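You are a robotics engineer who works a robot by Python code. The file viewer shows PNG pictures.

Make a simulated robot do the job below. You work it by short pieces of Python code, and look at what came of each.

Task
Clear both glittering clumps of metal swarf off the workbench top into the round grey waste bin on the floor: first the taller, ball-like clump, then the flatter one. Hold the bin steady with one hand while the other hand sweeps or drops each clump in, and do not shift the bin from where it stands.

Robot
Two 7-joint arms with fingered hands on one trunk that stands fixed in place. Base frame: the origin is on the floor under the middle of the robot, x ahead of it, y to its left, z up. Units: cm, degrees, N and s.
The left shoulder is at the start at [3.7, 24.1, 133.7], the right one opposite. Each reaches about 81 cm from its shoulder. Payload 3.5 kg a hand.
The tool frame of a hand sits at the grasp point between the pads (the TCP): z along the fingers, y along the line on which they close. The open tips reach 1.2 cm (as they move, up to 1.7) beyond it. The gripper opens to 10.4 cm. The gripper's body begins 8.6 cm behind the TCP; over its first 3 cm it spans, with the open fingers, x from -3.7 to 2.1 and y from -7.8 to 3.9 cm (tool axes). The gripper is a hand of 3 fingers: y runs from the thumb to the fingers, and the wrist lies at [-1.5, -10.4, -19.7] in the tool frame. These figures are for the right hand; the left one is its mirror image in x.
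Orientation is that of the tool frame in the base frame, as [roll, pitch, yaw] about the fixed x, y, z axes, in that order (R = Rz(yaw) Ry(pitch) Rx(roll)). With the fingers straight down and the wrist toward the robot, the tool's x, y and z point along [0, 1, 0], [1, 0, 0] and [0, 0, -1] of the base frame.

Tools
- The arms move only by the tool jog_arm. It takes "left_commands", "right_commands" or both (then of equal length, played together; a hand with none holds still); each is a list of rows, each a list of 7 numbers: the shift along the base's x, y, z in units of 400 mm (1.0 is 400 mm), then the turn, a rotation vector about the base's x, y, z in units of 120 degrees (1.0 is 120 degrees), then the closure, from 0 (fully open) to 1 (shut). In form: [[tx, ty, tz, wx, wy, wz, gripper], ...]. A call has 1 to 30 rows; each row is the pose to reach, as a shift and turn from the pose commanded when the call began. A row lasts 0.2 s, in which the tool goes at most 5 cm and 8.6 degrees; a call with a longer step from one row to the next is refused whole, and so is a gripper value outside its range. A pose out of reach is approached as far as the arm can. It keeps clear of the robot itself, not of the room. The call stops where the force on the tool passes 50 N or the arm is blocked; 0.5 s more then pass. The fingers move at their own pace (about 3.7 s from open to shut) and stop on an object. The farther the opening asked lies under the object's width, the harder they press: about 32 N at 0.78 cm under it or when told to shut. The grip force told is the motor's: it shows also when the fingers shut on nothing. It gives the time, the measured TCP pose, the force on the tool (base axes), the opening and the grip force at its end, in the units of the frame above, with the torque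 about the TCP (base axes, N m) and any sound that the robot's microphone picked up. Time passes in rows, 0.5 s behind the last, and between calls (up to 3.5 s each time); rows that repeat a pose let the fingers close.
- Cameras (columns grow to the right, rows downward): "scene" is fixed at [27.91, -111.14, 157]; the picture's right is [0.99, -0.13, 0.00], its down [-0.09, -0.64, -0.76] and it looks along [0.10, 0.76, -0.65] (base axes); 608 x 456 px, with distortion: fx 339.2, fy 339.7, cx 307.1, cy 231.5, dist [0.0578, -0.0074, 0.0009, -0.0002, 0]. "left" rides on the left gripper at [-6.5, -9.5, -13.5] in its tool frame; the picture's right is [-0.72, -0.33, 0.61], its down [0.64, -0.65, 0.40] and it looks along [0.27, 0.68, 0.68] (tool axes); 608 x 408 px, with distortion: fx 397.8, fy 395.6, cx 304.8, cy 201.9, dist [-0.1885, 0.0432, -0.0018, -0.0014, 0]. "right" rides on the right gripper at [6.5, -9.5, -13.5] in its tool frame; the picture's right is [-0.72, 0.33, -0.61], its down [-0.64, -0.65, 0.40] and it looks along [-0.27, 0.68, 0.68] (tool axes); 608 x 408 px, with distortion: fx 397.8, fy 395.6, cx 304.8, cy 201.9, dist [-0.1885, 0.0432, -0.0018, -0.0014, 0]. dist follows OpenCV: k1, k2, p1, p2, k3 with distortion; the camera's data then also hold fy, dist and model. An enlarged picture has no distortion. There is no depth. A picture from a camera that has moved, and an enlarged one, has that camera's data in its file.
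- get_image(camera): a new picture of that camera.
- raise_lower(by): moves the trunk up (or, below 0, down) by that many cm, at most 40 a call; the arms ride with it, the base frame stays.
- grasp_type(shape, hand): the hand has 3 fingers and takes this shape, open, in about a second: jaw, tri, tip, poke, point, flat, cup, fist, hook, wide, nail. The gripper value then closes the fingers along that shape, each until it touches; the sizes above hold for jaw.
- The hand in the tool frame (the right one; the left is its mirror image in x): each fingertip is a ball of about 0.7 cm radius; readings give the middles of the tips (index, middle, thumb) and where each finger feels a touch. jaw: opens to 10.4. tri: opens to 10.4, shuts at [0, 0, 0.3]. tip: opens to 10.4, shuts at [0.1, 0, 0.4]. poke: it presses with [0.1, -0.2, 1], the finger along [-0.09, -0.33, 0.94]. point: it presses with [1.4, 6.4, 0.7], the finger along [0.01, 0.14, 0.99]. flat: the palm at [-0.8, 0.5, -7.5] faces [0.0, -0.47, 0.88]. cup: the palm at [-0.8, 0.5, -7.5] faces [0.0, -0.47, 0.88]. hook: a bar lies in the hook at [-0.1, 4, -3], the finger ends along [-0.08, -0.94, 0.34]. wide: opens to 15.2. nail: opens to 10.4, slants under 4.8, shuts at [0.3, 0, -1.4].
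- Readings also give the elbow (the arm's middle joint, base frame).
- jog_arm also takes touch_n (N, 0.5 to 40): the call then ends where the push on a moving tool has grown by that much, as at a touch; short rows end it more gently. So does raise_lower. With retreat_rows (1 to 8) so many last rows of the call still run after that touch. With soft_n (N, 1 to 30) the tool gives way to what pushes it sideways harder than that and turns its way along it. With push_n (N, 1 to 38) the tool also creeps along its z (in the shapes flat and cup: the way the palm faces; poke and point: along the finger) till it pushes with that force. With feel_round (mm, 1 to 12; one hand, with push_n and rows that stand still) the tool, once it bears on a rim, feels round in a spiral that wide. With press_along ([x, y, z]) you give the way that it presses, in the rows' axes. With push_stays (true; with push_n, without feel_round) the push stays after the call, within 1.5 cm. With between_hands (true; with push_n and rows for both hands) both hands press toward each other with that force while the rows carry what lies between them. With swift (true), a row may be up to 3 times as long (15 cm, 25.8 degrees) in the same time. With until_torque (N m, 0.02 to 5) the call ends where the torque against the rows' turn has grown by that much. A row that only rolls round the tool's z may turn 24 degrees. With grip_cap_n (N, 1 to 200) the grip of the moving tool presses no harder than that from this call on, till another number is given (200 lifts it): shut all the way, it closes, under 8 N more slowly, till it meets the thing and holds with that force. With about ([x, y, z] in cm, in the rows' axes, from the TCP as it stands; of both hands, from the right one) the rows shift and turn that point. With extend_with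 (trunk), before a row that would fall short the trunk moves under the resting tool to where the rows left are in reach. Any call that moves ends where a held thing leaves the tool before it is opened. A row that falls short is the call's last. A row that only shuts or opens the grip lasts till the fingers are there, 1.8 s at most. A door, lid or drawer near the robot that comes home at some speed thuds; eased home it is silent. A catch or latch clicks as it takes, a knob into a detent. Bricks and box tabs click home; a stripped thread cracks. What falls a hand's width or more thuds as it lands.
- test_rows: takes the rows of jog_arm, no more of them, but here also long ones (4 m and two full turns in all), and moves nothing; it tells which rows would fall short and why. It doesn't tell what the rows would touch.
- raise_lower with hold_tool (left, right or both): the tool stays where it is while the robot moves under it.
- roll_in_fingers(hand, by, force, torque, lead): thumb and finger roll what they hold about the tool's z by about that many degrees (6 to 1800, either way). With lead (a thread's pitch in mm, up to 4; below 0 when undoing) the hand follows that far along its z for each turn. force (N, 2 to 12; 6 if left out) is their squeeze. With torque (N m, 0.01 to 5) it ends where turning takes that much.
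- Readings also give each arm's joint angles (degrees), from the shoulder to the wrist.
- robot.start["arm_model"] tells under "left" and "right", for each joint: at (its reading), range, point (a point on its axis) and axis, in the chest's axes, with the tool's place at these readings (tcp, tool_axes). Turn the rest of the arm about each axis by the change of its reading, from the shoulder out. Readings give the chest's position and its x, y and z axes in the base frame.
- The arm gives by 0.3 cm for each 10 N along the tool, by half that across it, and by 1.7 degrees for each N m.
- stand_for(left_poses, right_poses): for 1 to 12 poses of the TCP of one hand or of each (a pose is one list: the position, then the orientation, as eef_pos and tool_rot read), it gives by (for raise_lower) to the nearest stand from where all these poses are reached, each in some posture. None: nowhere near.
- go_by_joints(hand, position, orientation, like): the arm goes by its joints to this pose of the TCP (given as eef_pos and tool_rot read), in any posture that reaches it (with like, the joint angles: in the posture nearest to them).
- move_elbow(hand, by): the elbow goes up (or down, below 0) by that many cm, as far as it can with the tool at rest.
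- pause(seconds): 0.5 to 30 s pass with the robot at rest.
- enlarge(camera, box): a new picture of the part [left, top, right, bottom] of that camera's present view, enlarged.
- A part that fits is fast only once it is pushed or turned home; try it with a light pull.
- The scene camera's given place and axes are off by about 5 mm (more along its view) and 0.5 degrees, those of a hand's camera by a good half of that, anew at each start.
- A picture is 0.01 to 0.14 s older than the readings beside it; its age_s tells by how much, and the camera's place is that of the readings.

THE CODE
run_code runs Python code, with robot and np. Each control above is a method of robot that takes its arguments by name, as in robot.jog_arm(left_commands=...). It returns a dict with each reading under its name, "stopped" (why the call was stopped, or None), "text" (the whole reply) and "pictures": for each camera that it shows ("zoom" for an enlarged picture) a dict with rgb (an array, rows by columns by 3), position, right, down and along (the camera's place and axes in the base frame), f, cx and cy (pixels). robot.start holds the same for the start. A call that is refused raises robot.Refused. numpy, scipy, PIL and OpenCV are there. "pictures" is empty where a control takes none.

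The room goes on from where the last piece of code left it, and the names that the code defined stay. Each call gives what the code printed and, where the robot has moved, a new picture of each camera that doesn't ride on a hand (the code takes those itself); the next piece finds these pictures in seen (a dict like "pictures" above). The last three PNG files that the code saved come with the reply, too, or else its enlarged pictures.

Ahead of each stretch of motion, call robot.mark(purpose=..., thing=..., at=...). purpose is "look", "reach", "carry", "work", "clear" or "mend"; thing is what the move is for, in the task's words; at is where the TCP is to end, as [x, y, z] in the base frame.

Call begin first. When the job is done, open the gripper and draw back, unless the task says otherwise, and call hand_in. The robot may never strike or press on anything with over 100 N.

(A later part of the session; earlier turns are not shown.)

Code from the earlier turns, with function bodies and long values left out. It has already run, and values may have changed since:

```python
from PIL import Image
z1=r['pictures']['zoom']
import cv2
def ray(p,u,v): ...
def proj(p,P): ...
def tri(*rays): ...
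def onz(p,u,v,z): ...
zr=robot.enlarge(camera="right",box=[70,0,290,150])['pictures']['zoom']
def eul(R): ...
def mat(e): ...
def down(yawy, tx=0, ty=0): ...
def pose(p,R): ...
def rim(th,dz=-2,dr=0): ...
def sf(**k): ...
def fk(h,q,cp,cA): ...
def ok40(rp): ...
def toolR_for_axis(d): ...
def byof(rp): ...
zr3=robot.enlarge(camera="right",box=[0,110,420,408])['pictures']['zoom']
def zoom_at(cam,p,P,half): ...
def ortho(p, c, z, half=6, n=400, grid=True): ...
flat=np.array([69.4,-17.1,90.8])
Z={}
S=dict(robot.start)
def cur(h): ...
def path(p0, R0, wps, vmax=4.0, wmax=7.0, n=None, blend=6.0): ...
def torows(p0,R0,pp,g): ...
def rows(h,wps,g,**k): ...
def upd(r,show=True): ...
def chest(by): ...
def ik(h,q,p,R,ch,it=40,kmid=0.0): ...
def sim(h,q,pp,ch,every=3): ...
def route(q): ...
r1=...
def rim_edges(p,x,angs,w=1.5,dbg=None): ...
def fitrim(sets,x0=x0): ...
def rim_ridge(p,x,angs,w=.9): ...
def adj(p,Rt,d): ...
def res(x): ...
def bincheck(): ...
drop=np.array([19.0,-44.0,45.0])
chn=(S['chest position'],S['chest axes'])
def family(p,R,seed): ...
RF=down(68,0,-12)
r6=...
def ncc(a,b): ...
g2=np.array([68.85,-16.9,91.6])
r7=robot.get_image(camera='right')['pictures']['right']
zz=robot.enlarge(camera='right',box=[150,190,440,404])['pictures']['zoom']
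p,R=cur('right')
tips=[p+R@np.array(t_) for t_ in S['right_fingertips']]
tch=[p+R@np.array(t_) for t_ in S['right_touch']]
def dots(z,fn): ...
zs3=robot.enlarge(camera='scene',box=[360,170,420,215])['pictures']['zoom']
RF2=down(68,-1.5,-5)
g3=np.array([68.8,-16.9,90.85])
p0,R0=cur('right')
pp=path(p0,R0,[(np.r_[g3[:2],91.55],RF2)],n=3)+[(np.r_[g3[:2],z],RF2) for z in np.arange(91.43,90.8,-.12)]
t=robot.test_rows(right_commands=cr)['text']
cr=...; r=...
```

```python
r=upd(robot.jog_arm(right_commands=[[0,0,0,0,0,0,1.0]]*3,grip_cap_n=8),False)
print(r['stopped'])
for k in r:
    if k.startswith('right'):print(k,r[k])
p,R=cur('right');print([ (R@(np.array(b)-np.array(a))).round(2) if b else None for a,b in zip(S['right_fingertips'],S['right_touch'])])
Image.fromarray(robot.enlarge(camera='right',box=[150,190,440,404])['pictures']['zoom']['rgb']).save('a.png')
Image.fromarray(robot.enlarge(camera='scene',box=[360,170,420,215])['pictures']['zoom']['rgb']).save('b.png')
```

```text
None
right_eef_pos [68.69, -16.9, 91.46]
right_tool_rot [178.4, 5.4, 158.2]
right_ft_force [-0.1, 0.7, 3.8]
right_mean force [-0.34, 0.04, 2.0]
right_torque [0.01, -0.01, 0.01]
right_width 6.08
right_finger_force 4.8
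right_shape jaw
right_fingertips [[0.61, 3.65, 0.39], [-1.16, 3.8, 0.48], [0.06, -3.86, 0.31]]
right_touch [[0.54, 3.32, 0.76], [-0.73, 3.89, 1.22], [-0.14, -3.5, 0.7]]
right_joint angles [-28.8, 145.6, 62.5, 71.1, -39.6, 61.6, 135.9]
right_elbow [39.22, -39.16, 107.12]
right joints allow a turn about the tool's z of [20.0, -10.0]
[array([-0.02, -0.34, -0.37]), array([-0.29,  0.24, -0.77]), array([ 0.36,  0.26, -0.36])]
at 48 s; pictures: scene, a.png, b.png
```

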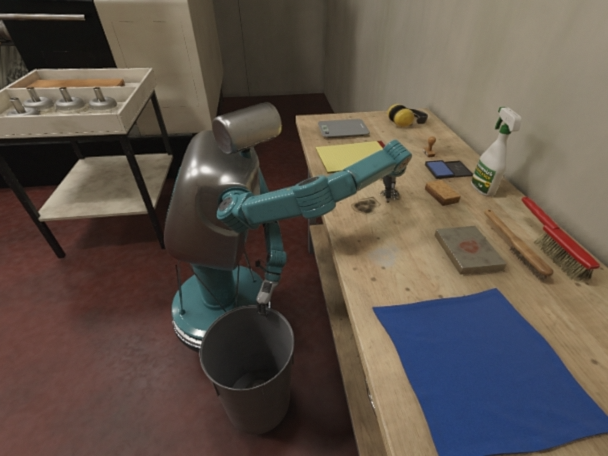

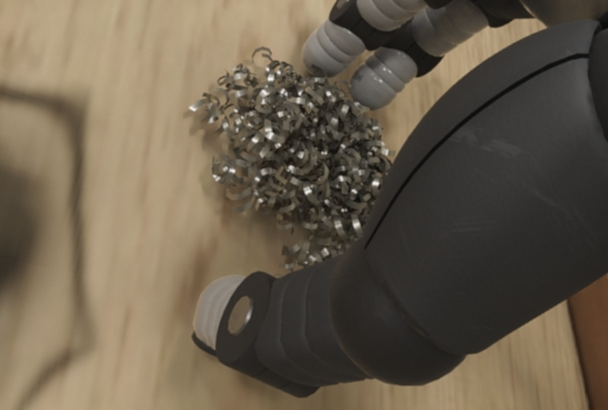

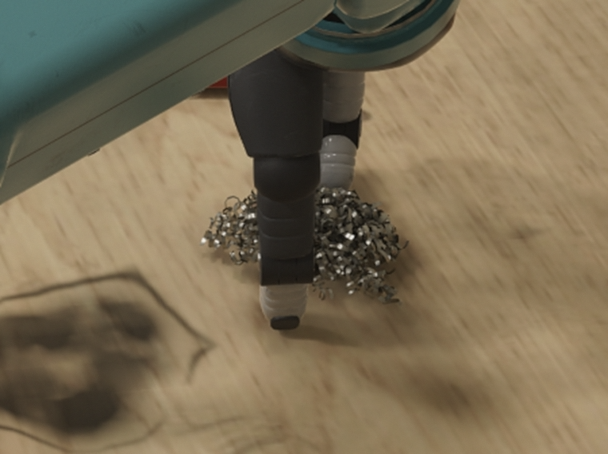

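```python
views={'sc':Z['flat','scene'],'l':Z['flat','left'],'r0':Z['flat','right'],'r1':Z['flat','r1'],'r6':Z['flat','r6']}
c=[66.5,-17.5]
ims=[ortho(p,c,90.0,half=8,n=400,grid=True) for p in views.values()]+[ortho(r6,c,90.0,half=8,n=400)]
Image.fromarray(np.vstack([np.hstack(ims[:3]),np.hstack(ims[3:])])).save('o.png')
def crop(p,P,halfcm=4.8,n=600):
    u,v=proj(p,P)[0];d=np.dot(P-p['position'],p['along']);h=halfcm*p['f']/d
    s=n/(2*h);M=np.array([[s,0,n/2-s*u],[0,s,n/2-s*v]]);return cv2.warpAffine(p['rgb'],M,(n,n),flags=cv2.INTER_CUBIC)
Image.fromarray(np.vstack([np.hstack([crop(views['sc'],flat),crop(views['l'],flat)]),np.hstack([crop(views['r1'],flat),crop(views['r6'],flat)])])).save('a.png')
```

```text
at 48 s; pictures: o.png, a.png
```

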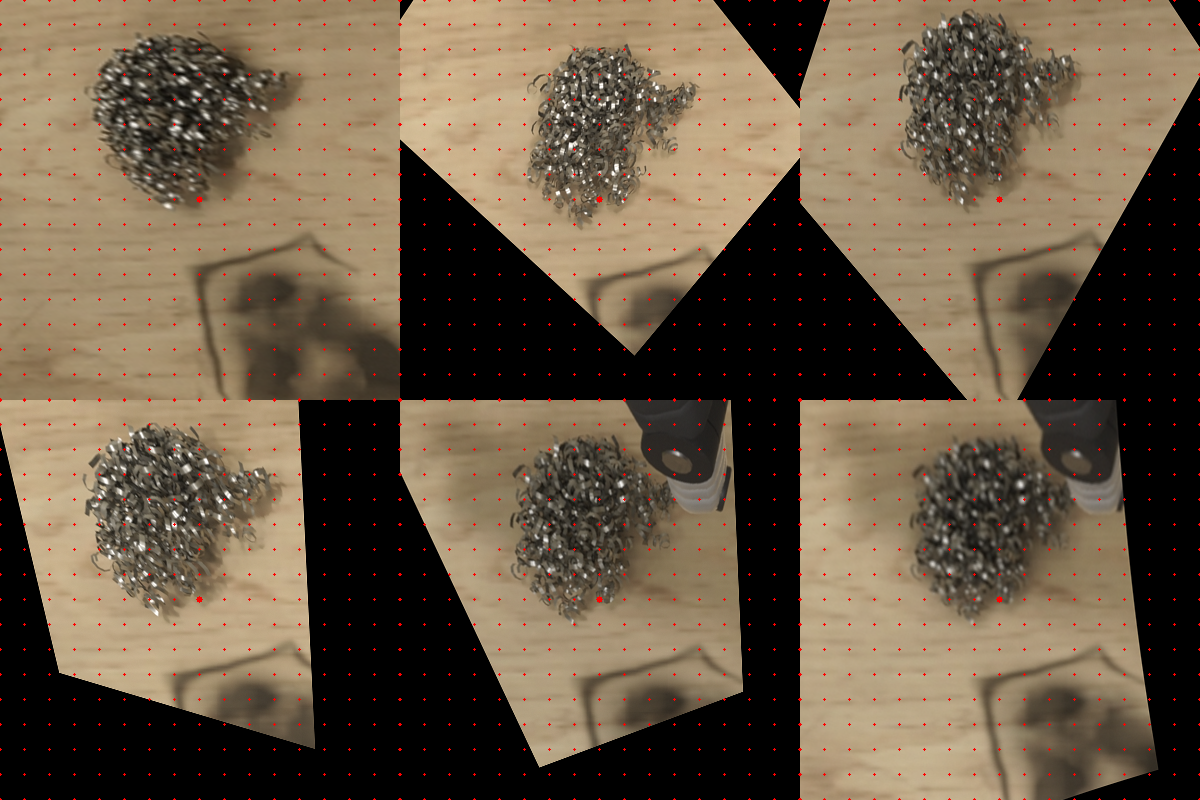

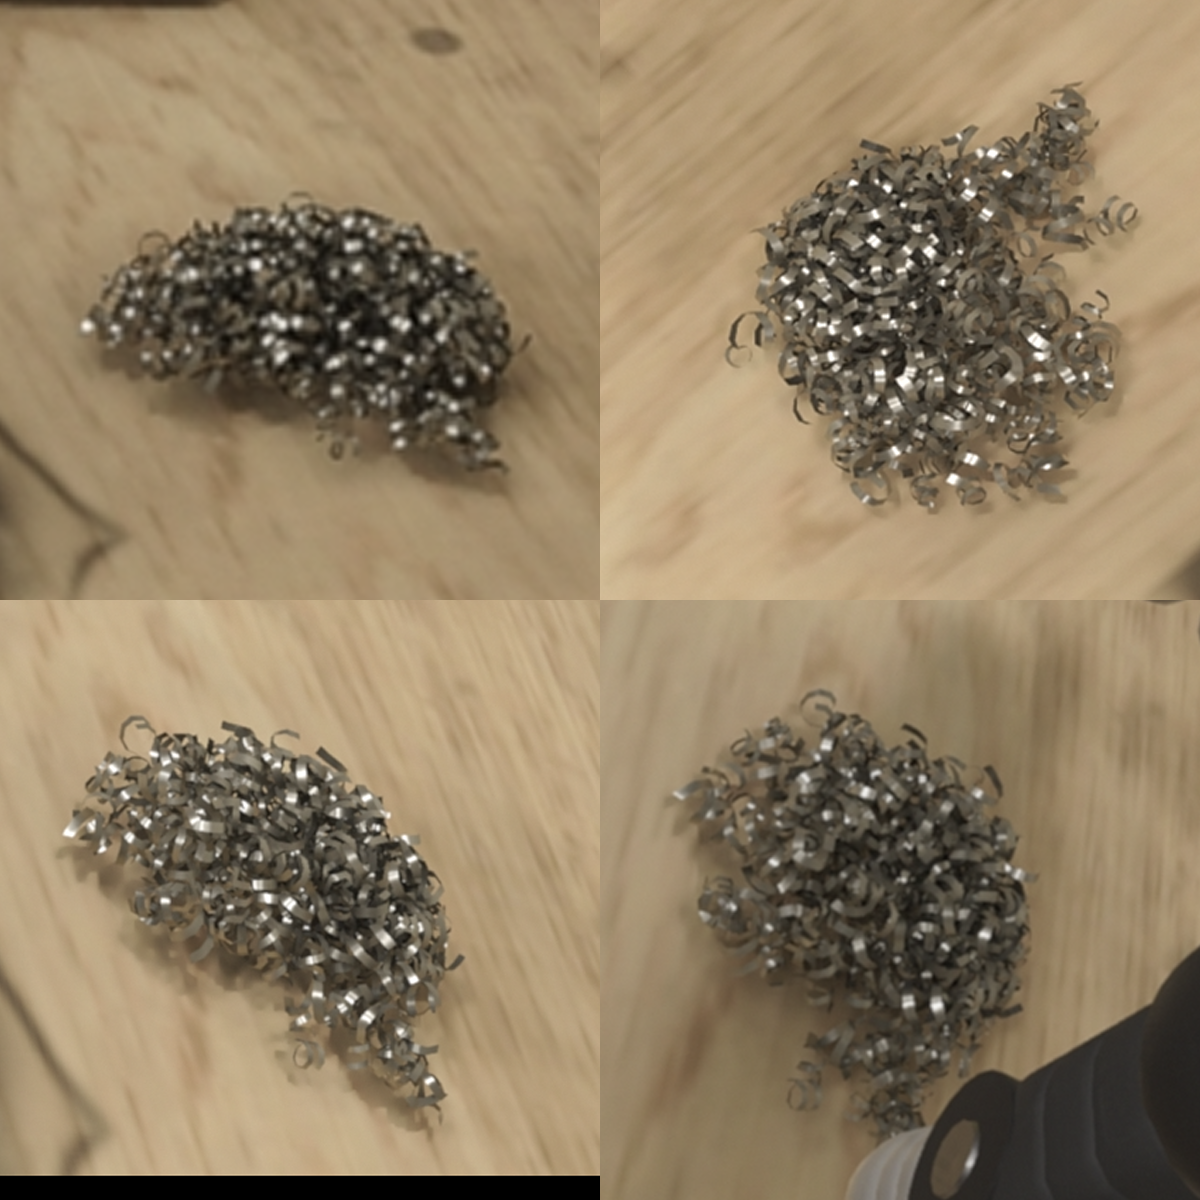

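```python
def showR(r):
    print(r['stopped'],r['time_s'],r.get('heard'))
    for k in r:
        if k.startswith('right') and 'allow' not in k:print(' ',k,r[k])
p0,R0=cur('right');RF3=down(68,-1.5,-7)
cr=rows('right',[(p0+[0,0,2.0],RF3)],1.0,n=5)
t=robot.test_rows(right_commands=cr)['text'];print(t)
robot.mark(purpose='carry',thing='flatter clump of swarf',at=[float(v) for v in drop])
r=upd(robot.jog_arm(right_commands=cr),False);showR(r)
za=robot.enlarge(camera='right',box=[150,190,440,404])['pictures']['zoom'];Image.fromarray(za['rgb']).save('a.png')
Image.fromarray(robot.enlarge(camera='scene',box=[360,165,420,210])['pictures']['zoom']['rgb']).save('b.png')
```

```text
every row is in reach
right fingertips at the last pose, as now bent (base frame): [[69.7, -13.3, 92.8], [71.3, -13.8, 93.0], [67.4, -20.5, 92.8]]
stopped in row 5 (right hand): the held thing left the tool; the commanded pose is now the measured one 48.7 None
  right_eef_pos [68.82, -16.89, 93.13]
  right_tool_rot [178.6, 6.4, 157.7]
  right_ft_force [-0.8, -0.2, 0.1]
  right_torque [-0.02, -0.01, 0.02]
  right_width 4.43
  right_finger_force 0.1
  right_shape jaw
  right_fingertips [[0.57, 2.79, 0.39], [-1.11, 3.11, 0.48], [0.02, -2.8, 0.28]]
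  right_joint angles [-26.8, 146.5, 62.1, 69.7, -39.4, 62.9, 136.5]
  right_elbow [39.0, -38.59, 107.98]
at 49 s; pictures: scene, a.png, b.png
```

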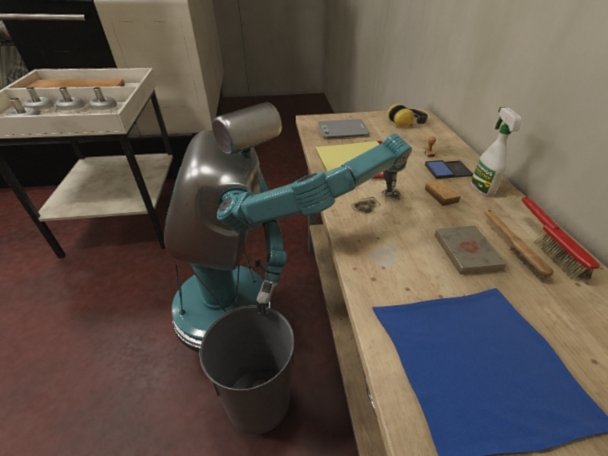

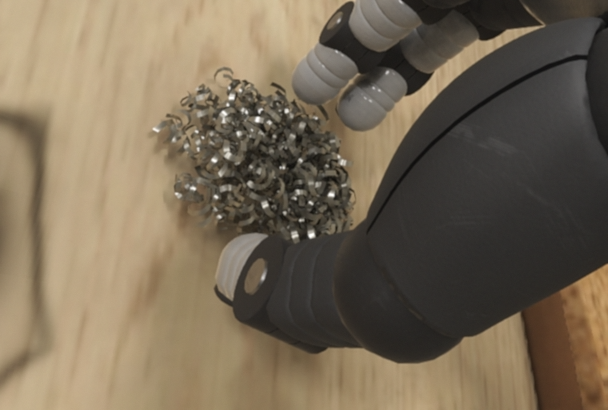

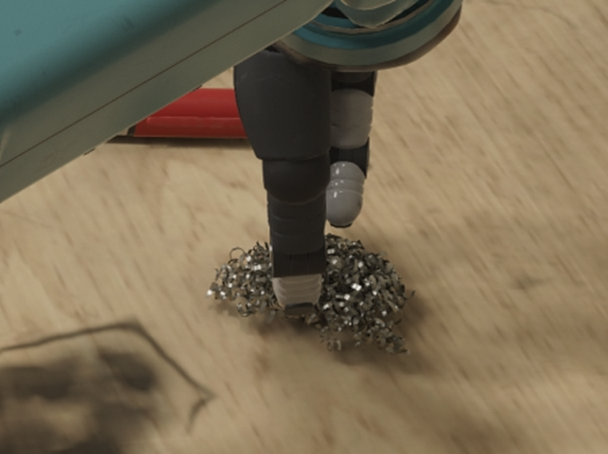

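```python
robot.mark(purpose='mend',thing='flatter clump of swarf',at=[68.9,-17.0,91.0])
r=upd(robot.grasp_type(shape='nail',hand='right'),False);showR(r)
zn0=robot.get_image(camera='right')['pictures']['right']
RN=down(62,0,-3)
cr=rows('right',[([68.9,-17.05,92.2],RN)],0.28,n=4)
print(robot.test_rows(right_commands=cr)['text'])
r=upd(robot.jog_arm(right_commands=cr),False);showR(r)
za=robot.enlarge(camera='right',box=[150,170,440,404])['pictures']['zoom'];Image.fromarray(np.hstack([zn0['rgb'],cv2.resize(za['rgb'],(608,408))])).save('a.png')
Image.fromarray(robot.enlarge(camera='scene',box=[360,165,420,210])['pictures']['zoom']['rgb']).save('b.png')
```

```text
None 50.0 None
  right_eef_pos [68.82, -16.87, 93.12]
  right_tool_rot [178.7, 6.4, 157.8]
  right_ft_force [0.4, 0.2, 0.2]
  right_torque [-0.01, 0.01, 0.02]
  right_width 9.7
  right_finger_force 0.1
  right_shape nail
  right_fingertips [[-0.01, 5.75, 0.35], [-0.88, -0.41, -4.55], [0.09, -5.58, 0.32]]
  right_joint angles [-26.9, 146.5, 62.2, 69.7, -39.4, 62.9, 136.5]
  right_elbow [39.0, -38.59, 107.98]
every row is in reach
right fingertips at the last pose, as now bent (base frame): [[71.6, -12.2, 91.9], [69.3, -17.9, 96.8], [66.2, -22.3, 92.1]]
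None 51.6 None
  right_eef_pos [69.0, -17.17, 92.11]
  right_tool_rot [-179.8, 3.1, 152.1]
  right_ft_force [0.0, 0.4, 0.0]
  right_torque [-0.02, 0.01, 0.02]
  right_width 7.32
  right_finger_force 0.0
  right_shape nail
  right_fingertips [[0.0, 4.4, 0.36], [-0.86, -0.37, -4.87], [-0.01, -4.48, 0.26]]
  right_joint angles [-28.0, 146.8, 62.8, 69.6, -42.3, 63.3, 144.0]
  right_elbow [39.08, -38.36, 107.46]
at 52 s; pictures: scene, a.png, b.png
```

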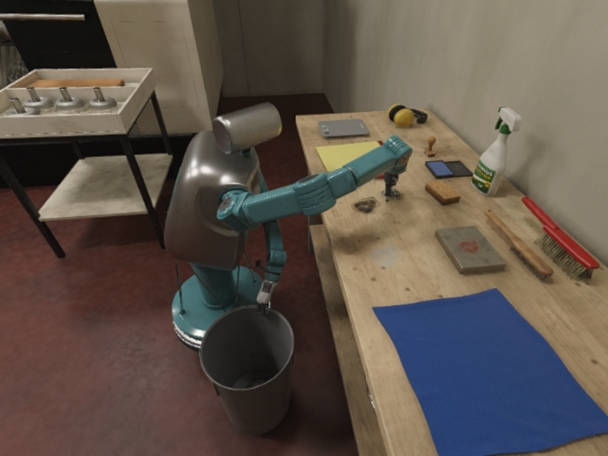

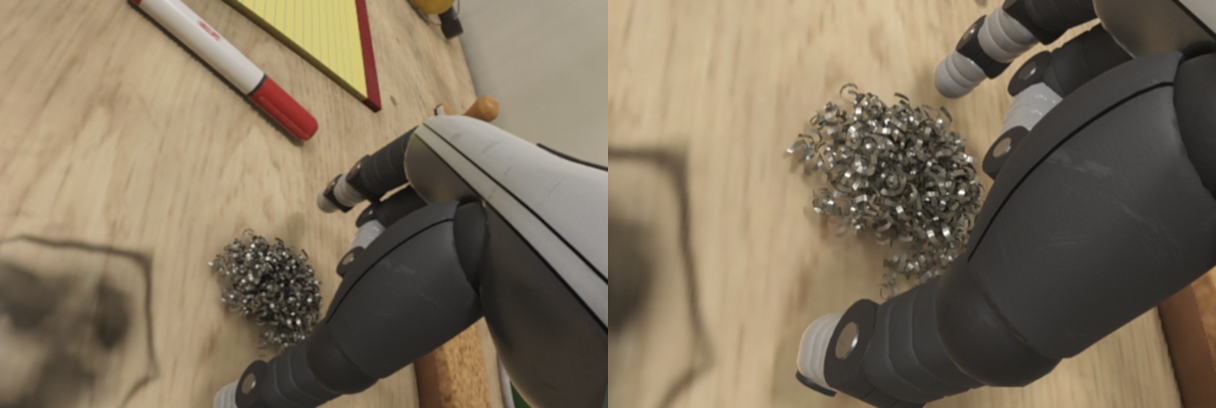

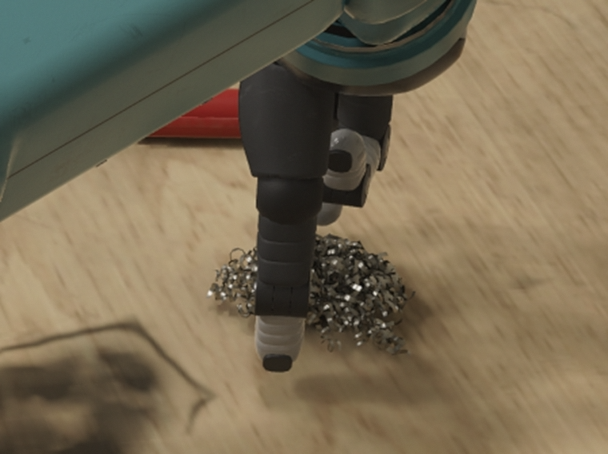

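```python
zs4=robot.enlarge(camera='scene',box=[360,170,420,215])['pictures']['zoom']
def o_line(p,z,cen,yaw):
    im=ortho(p,flat,z);d=np.array([np.cos(np.radians(yaw)),np.sin(np.radians(yaw))])
    f=lambda P:(int((6-(P[1]-flat[1]))/12*399),int((6-(P[0]-flat[0]))/12*399))
    cv2.line(im,f(cen-4.4*d),f(cen+4.4*d),(0,255,0),1)
    for s_ in(-1,1):cv2.circle(im,f(cen+s_*4.4*d),24,(0,255,0),1)
    return im
cen=np.array([69.15,-17.25])
ims=[o_line(p,90.5,cen,44) for p in (views['l'],views['r6'],za,views['sc'],zs4,views['r0'])]
Image.fromarray(np.vstack([np.hstack(ims[:3]),np.hstack(ims[3:])])).save('o.png')
```

```text
at 52 s; pictures: o.png
```

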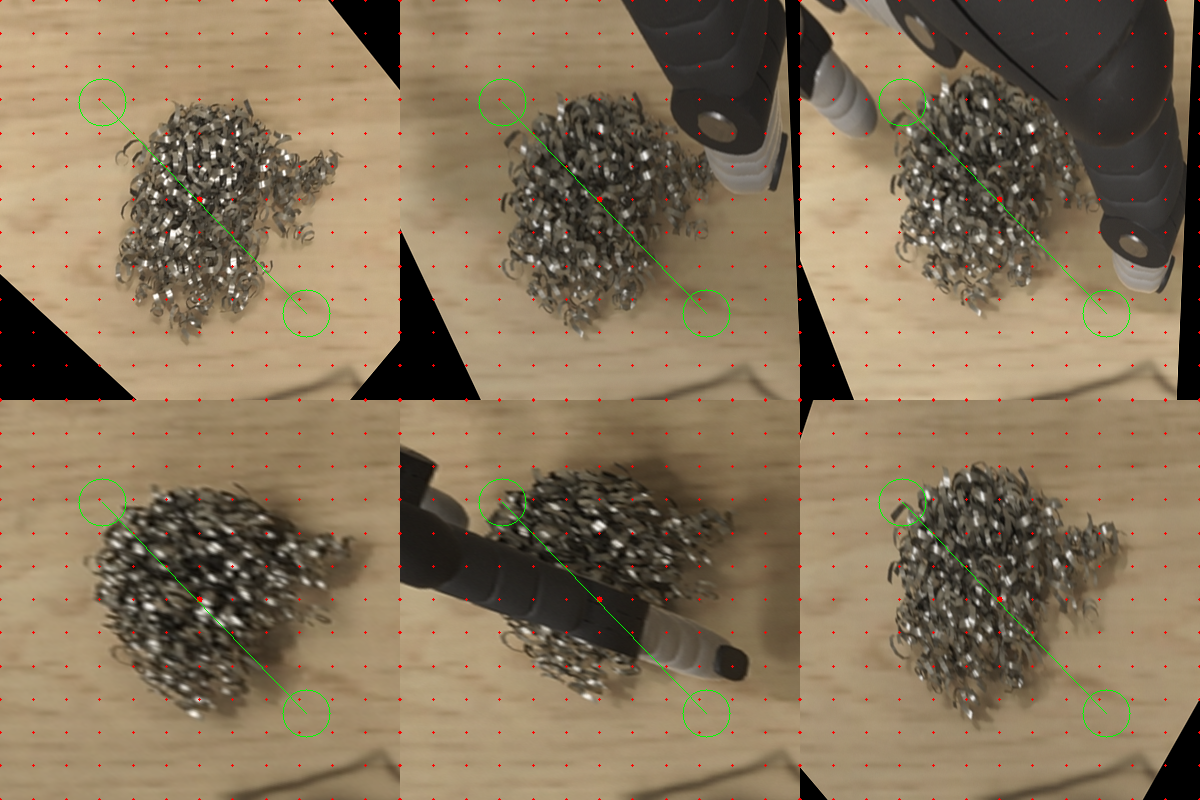

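```python
RN=down(44);g4=np.array([69.85,-17.1,91.35])
cr=rows('right',[(g4,RN)],0.28,n=5)
print(robot.test_rows(right_commands=cr)['text'])
r=upd(robot.jog_arm(right_commands=cr),False);showR(r)
r=upd(robot.jog_arm(right_commands=[[0,0,0,0,0,0,.28]]*3,push_n=4),False);showR(r)
r=upd(robot.jog_arm(right_commands=[[0,0,0,0,0,0,1.]]*8,push_n=4,grip_cap_n=6),False);showR(r)
p,R=cur('right');print([ (R@(np.array(b)-np.array(a))).round(2) if b else None for a,b in zip(S['right_fingertips'],r.get('right_touch',[None]*3))])
za=robot.enlarge(camera='right',box=[150,170,440,404])['pictures']['zoom'];Image.fromarray(za['rgb']).save('a.png')
Image.fromarray(robot.enlarge(camera='scene',box=[360,165,420,210])['pictures']['zoom']['rgb']).save('b.png')
```

```text
every row is in reach
right fingertips at the last pose, as now bent (base frame): [[73.0, -14.1, 91.2], [70.1, -18.1, 96.2], [66.5, -20.3, 91.1]]
None 53.1 None
  right_eef_pos [69.78, -17.28, 91.42]
  right_tool_rot [179.8, 0.1, 133.9]
  right_ft_force [1.0, 0.3, 0.4]
  right_torque [0.01, 0.0, 0.0]
  right_width 7.6
  right_finger_force 0.0
  right_shape nail
  right_fingertips [[-0.01, 4.48, 0.38], [-0.86, -0.37, -4.87], [-0.01, -4.48, 0.26]]
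  right_joint angles [-24.7, 146.6, 57.9, 75.3, -49.2, 55.2, 166.7]
  right_elbow [39.09, -38.55, 108.56]
None 54.0 None
  right_eef_pos [69.83, -17.19, 91.13]
  right_tool_rot [179.7, 0.1, 133.9]
  right_ft_force [0.0, 0.2, 2.5]
  right_mean force [-0.29, 0.15, 0.45]
  right_torque [-0.07, 0.06, -0.03]
  right_width 7.6
  right_finger_force 0.0
  right_shape nail
  right_fingertips [[-0.01, 4.48, 0.38], [-0.86, -0.37, -4.87], [0.03, -4.53, 0.33]]
  right_touch [[0.31, 4.94, 1.12], None, [0.26, -4.82, 1.01]]
  right_joint angles [-24.8, 146.4, 57.7, 75.8, -49.3, 54.6, 166.8]
  right_elbow [38.5, -38.59, 108.79]
None 57.6 None
  right_eef_pos [69.79, -17.14, 91.11]
  right_tool_rot [179.8, 0.1, 133.9]
  right_ft_force [-0.7, -0.4, 3.2]
  right_mean force [-0.04, -0.07, 4.39]
  right_torque [-0.1, 0.02, -0.01]
  right_width 4.64
  right_finger_force 5.4
  right_shape nail
  right_fingertips [[0.19, 2.15, -1.49], [-0.86, -0.33, -5.48], [0.0, -3.98, -0.13]]
  right_touch [[0.21, 1.7, -0.89], None, [-0.07, -3.62, 0.42]]
  right_joint angles [-24.8, 146.5, 57.6, 75.8, -49.3, 54.7, 166.8]
  right_elbow [38.71, -38.85, 108.45]
[array([-0.34, -0.3 , -0.6 ]), None, array([ 0.31,  0.2 , -0.55])]
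at 58 s; pictures: scene, a.png, b.png
```

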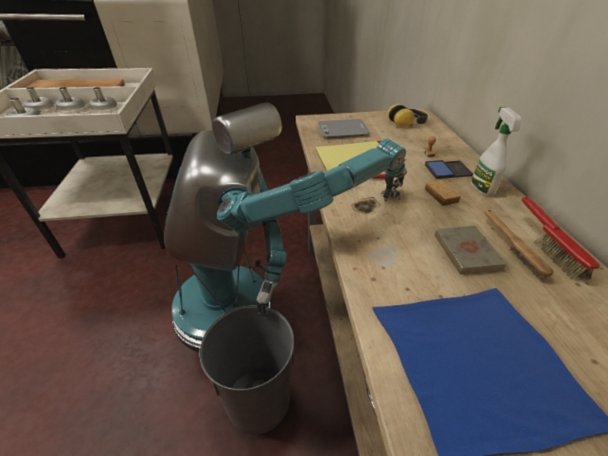

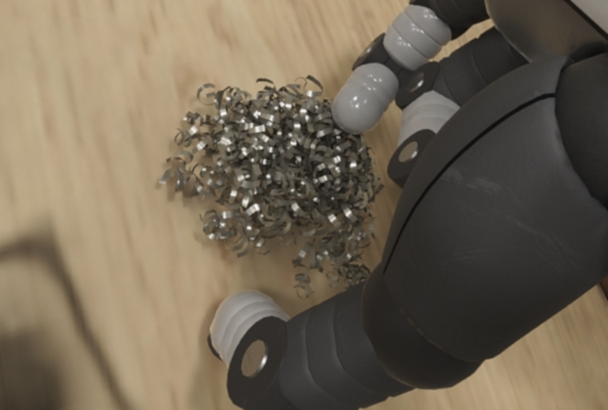

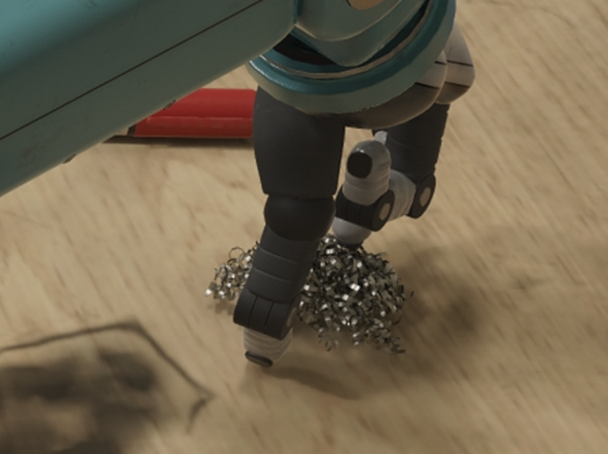

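```python
r8=robot.get_image(camera='right')['pictures']['right']
p,R=cur('right')
T3=[p+R@np.array(t_) for t_ in (S['right_touch'][0],S['right_touch'][2])];F3=[p+R@np.array(t_) for t_ in (S['right_fingertips'][0],S['right_fingertips'][2])]
p2=np.array([68.69,-16.9,91.46]);R2=mat([178.4,5.4,158.2]);T2=[p2+R2@np.array(t_) for t_ in [[0.54,3.32,0.76],[-0.73,3.89,1.22],[-0.14,-3.5,0.7]]]
T1=tch
print(np.array(T1),np.array(T2),np.array(T3),np.array(F3))
c0=np.array([69.5,-17.5]);H=6
def omark(pp_,z,shift=(0,0)):
    im=ortho(pp_,c0-np.array(shift),z,half=H,n=600)
    for T,col in((T1,(0,255,255)),(T2,(0,255,0)),(T3,(255,255,0))):
        for P in T:
            u,v=int((H-(P[1]-c0[1]))/(2*H)*599),int((H-(P[0]-c0[0]))/(2*H)*599);cv2.circle(im,(u,v),4,col,-1);cv2.putText(im,'%.1f'%(P[2]-90),(u+5,v),0,.45,col,1)
    return im
Image.fromarray(np.hstack([omark(za,90.5),omark(views['l'],90.5,(0.95,0.45))])).save('o.png')
Image.fromarray(r8['rgb']).resize((1216,816),Image.LANCZOS).save('r.png')
```

```text
[[ 69.73 -14.05  90.85]
 [ 70.87 -14.43  90.8 ]
 [ 67.73 -19.98  90.96]] [[ 69.49 -13.62  90.75]
 [ 70.92 -13.57  90.42]
 [ 67.6  -20.21  90.68]] [[ 70.87 -15.81  92.01]
 [ 67.23 -19.7   90.68]] [[ 71.2  -15.51  92.61]
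 [ 66.92 -19.9   91.23]]
at 58 s; pictures: o.png, r.png
```

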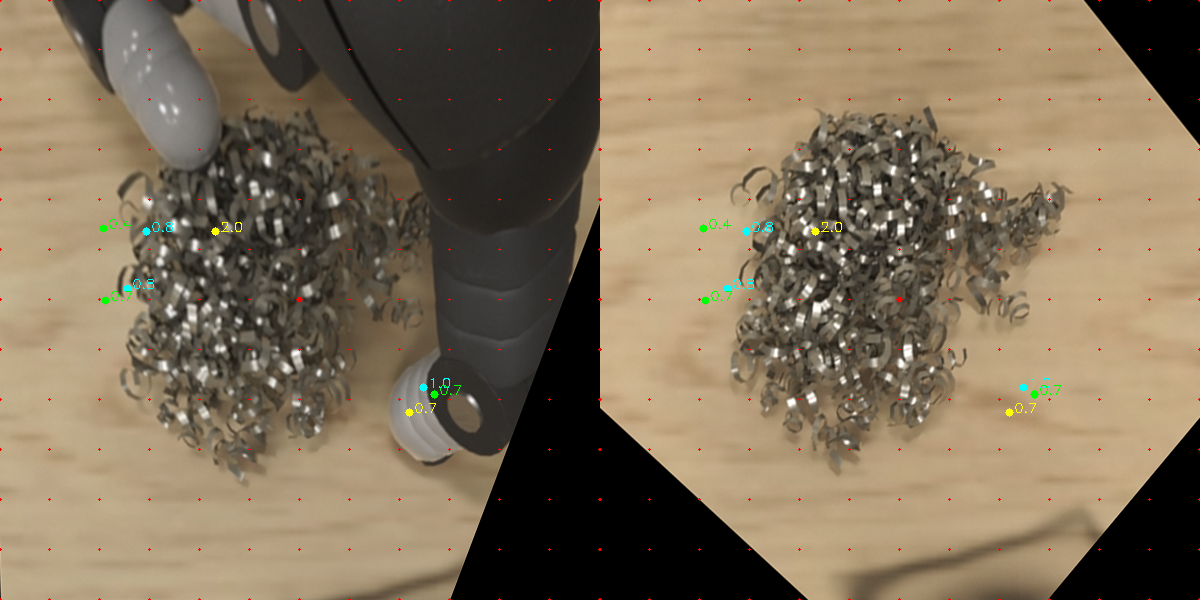

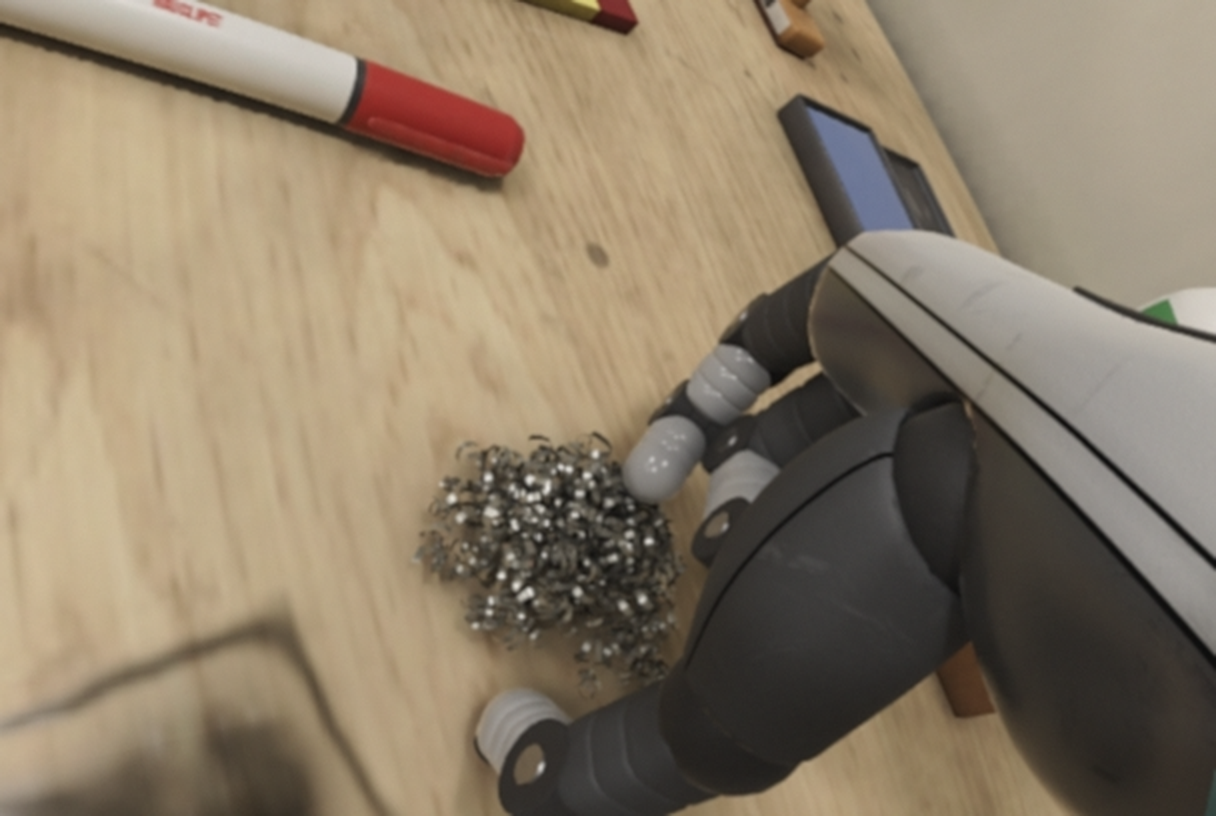

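```python
ze1=robot.enlarge(camera='scene',box=[305,225,405,300])['pictures']['zoom']
cE=[46,-42]
ims=[ortho(p,cE,90.0,half=8,n=400) for p in (ze1,zr3,r1)]
cE=[62,-19]
zs5=robot.enlarge(camera='scene',box=[320,160,420,235])['pictures']['zoom']
ims2=[ortho(p,cE,90.0,half=8,n=400) for p in (z1,zr,r1)]
Image.fromarray(np.vstack([np.hstack(ims),np.hstack(ims2)])).save('o.png');Image.fromarray(ze1['rgb']).save('b.png')
p0,R0=cur('right')
YE=-48
Rdrag=down(40)
pp=path(p0,R0,[([46.2,YE,91.3],Rdrag)],vmax=2.0);qd=sim('right',S['right_joint angles'],pp,chn,4)
print(robot.test_rows(right_commands=torows(p0,R0,pp,.3))['text'])
Rnf=down(0,-108)
a=np.radians(18);y=np.array([np.sin(a),0,-np.cos(a)]);z=np.array([np.cos(a),0,np.sin(a)]);Rfl=np.stack([np.cross(y,z),y,z],1)
print('non-flipped',Rnf)
q=sim('right',qd,path([46.2,YE,91.3],Rdrag,[([46,YE,95],Rdrag),([38,YE,93],down(15,-55)),([38,YE,90],Rnf),([43.3,YE,90.8],Rnf)]),chn,2)
print('to bin')
q=sim('right',q,path([43.3,YE,90.8],Rnf,[([34,YE,92],Rnf),([24,-49,66],down(25,-45)),([19,-44,45],down(40,0))]),chn,3)
```

```text
0 [ 70. -17.  91.] q [-25. 146.  57.  77. -49.  55. 167.] err 0.0 elb [ 38. -39. 109.] wr [ 63. -26. 111.]
4 [ 66. -23.  91.] q [-18. 134.  54.  88. -52.  56. 167.] err 0.0 elb [ 34. -44. 108.] wr [ 59. -31. 111.]
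8 [ 61. -29.  91.] q [-11. 121.  51.  96. -56.  61. 166.] err 0.0 elb [ 29. -49. 106.] wr [ 54. -37. 111.]
12 [ 56. -35.  91.] q [ -3. 108.  49. 101. -59.  70. 164.] err 0.0 elb [ 24. -52. 102.] wr [ 49. -43. 111.]
16 [ 52. -41.  91.] q [  5.  96.  50. 102. -64.  83. 160.] err 0.0 elb [ 21. -54.  97.] wr [ 45. -49. 111.]
20 [ 47. -47.  91.] q [ 11.  86.  55.  99. -68.  98. 155.] err 0.0 elb [ 19. -54.  93.] wr [ 40. -55. 111.]
22 [ 46. -48.  91.] q [ 12.  84.  56.  97. -69. 101. 154.] err 0.0 elb [ 19. -54.  92.] wr [ 39. -56. 111.]
every row is in reach
right fingertips at the last pose, as now bent (base frame): [[47.7, -46.5, 92.7], [46.6, -48.9, 96.7], [43.1, -50.6, 91.3]]
non-flipped [[ 0.   -0.31  0.95]
 [ 1.    0.    0.  ]
 [ 0.    0.95  0.31]]
0 [ 46. -48.  92.] q [ 12.  86.  57.  96. -69. 102. 154.] err 0.0 elb [ 19. -54.  93.] wr [ 39. -56. 112.]
2 [ 45. -48.  95.] q [ 15.  85.  60.  96. -68. 103. 157.] err 0.0 elb [ 19. -54.  92.] wr [ 37. -56. 114.]
4 [ 44. -48.  94.] q [ 20.  71.  67. 106. -73. 102. 162.] err 0.0 elb [ 18. -53.  86.] wr [ 31. -57. 110.]
6 [ 42. -48.  94.] q [ 23.  59.  75. 114. -75. 101. 164.] err 0.0 elb [ 17. -51.  80.] wr [ 25. -57. 106.]
8 [ 40. -48.  93.] q [ 25.  48.  83. 121. -76.  99. 165.] err 0.0 elb [ 18. -48.  75.] wr [ 21. -57. 101.]
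10 [ 38. -48.  93.] q [ 29.  36.  89. 126. -76.  96. 164.] err 0.0 elb [ 19. -44.  70.] wr [ 18. -55.  96.]
12 [ 38. -48.  92.] q [ 34.  25.  92. 129. -76.  92. 156.] err 0.0 elb [ 21. -39.  67.] wr [ 17. -54.  90.]
14 [ 38. -48.  92.] q [ 41.  14.  95. 130. -73.  89. 145.] err 0.0 elb [ 25. -34.  65.] wr [ 17. -53.  85.]
16 [ 38. -48.  91.] q [ 48.   4.  98. 129. -69.  87. 134.] err 0.0 elb [ 28. -29.  65.] wr [ 19. -51.  79.]
18 [ 38. -48.  90.] q [ 55.  -4. 100. 125. -64.  86. 123.] err 0.0 elb [ 32. -25.  66.] wr [ 22. -50.  75.]
20 [ 42. -48.  91.] q [ 60.  -7.  95. 123. -69.  86. 116.] err 0.0 elb [ 34. -23.  68.] wr [ 27. -50.  75.]
21 [ 43. -48.  91.] q [ 61.  -7.  94. 122. -70.  85. 115.] err 0.0 elb [ 35. -23.  68.] wr [ 28. -49.  75.]
to bin
0 [ 42. -48.  91.] q [ 60.  -7.  95. 123. -69.  85. 117.] err 0.0 elb [ 34. -23.  68.] wr [ 27. -50.  75.]
3 [ 34. -48.  91.] q [ 52.  -1. 105. 126. -59.  86. 128.] err 0.0 elb [ 30. -26.  66.] wr [ 18. -50.  75.]
6 [ 31. -48.  83.] q [ 36.   5. 109. 117. -56. 100. 130.] err 0.0 elb [ 22. -29.  64.] wr [ 11. -53.  74.]
9 [ 28. -49.  76.] q [ 24.   9. 109. 107. -59. 113. 124.] err 0.0 elb [ 15. -31.  64.] wr [  7. -56.  73.]
12 [ 25. -49.  68.] q [  6.   9.  98.  99. -65. 115. 110.] err 0.0 elb [  7. -32.  66.] wr [  5. -59.  73.]
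15 [ 22. -47.  59.] q [ -2.   7.  89. 100. -81. 115.  94.] err 0.0 elb [  4. -30.  67.] wr [  7. -58.  71.]
18 [ 20. -45.  50.] q [  -4.    1.   79.  104. -103.  109.   81.] err 0.0 elb [  3. -27.  67.] wr [ 10. -54.  68.]
21 [ 19. -44.  45.] q [  -5.   -2.   71.  105. -116.  102.   76.] err 0.0 elb [  3. -25.  66.] wr [ 12. -52.  65.]
at 58 s; pictures: scene, o.png, b.png
```

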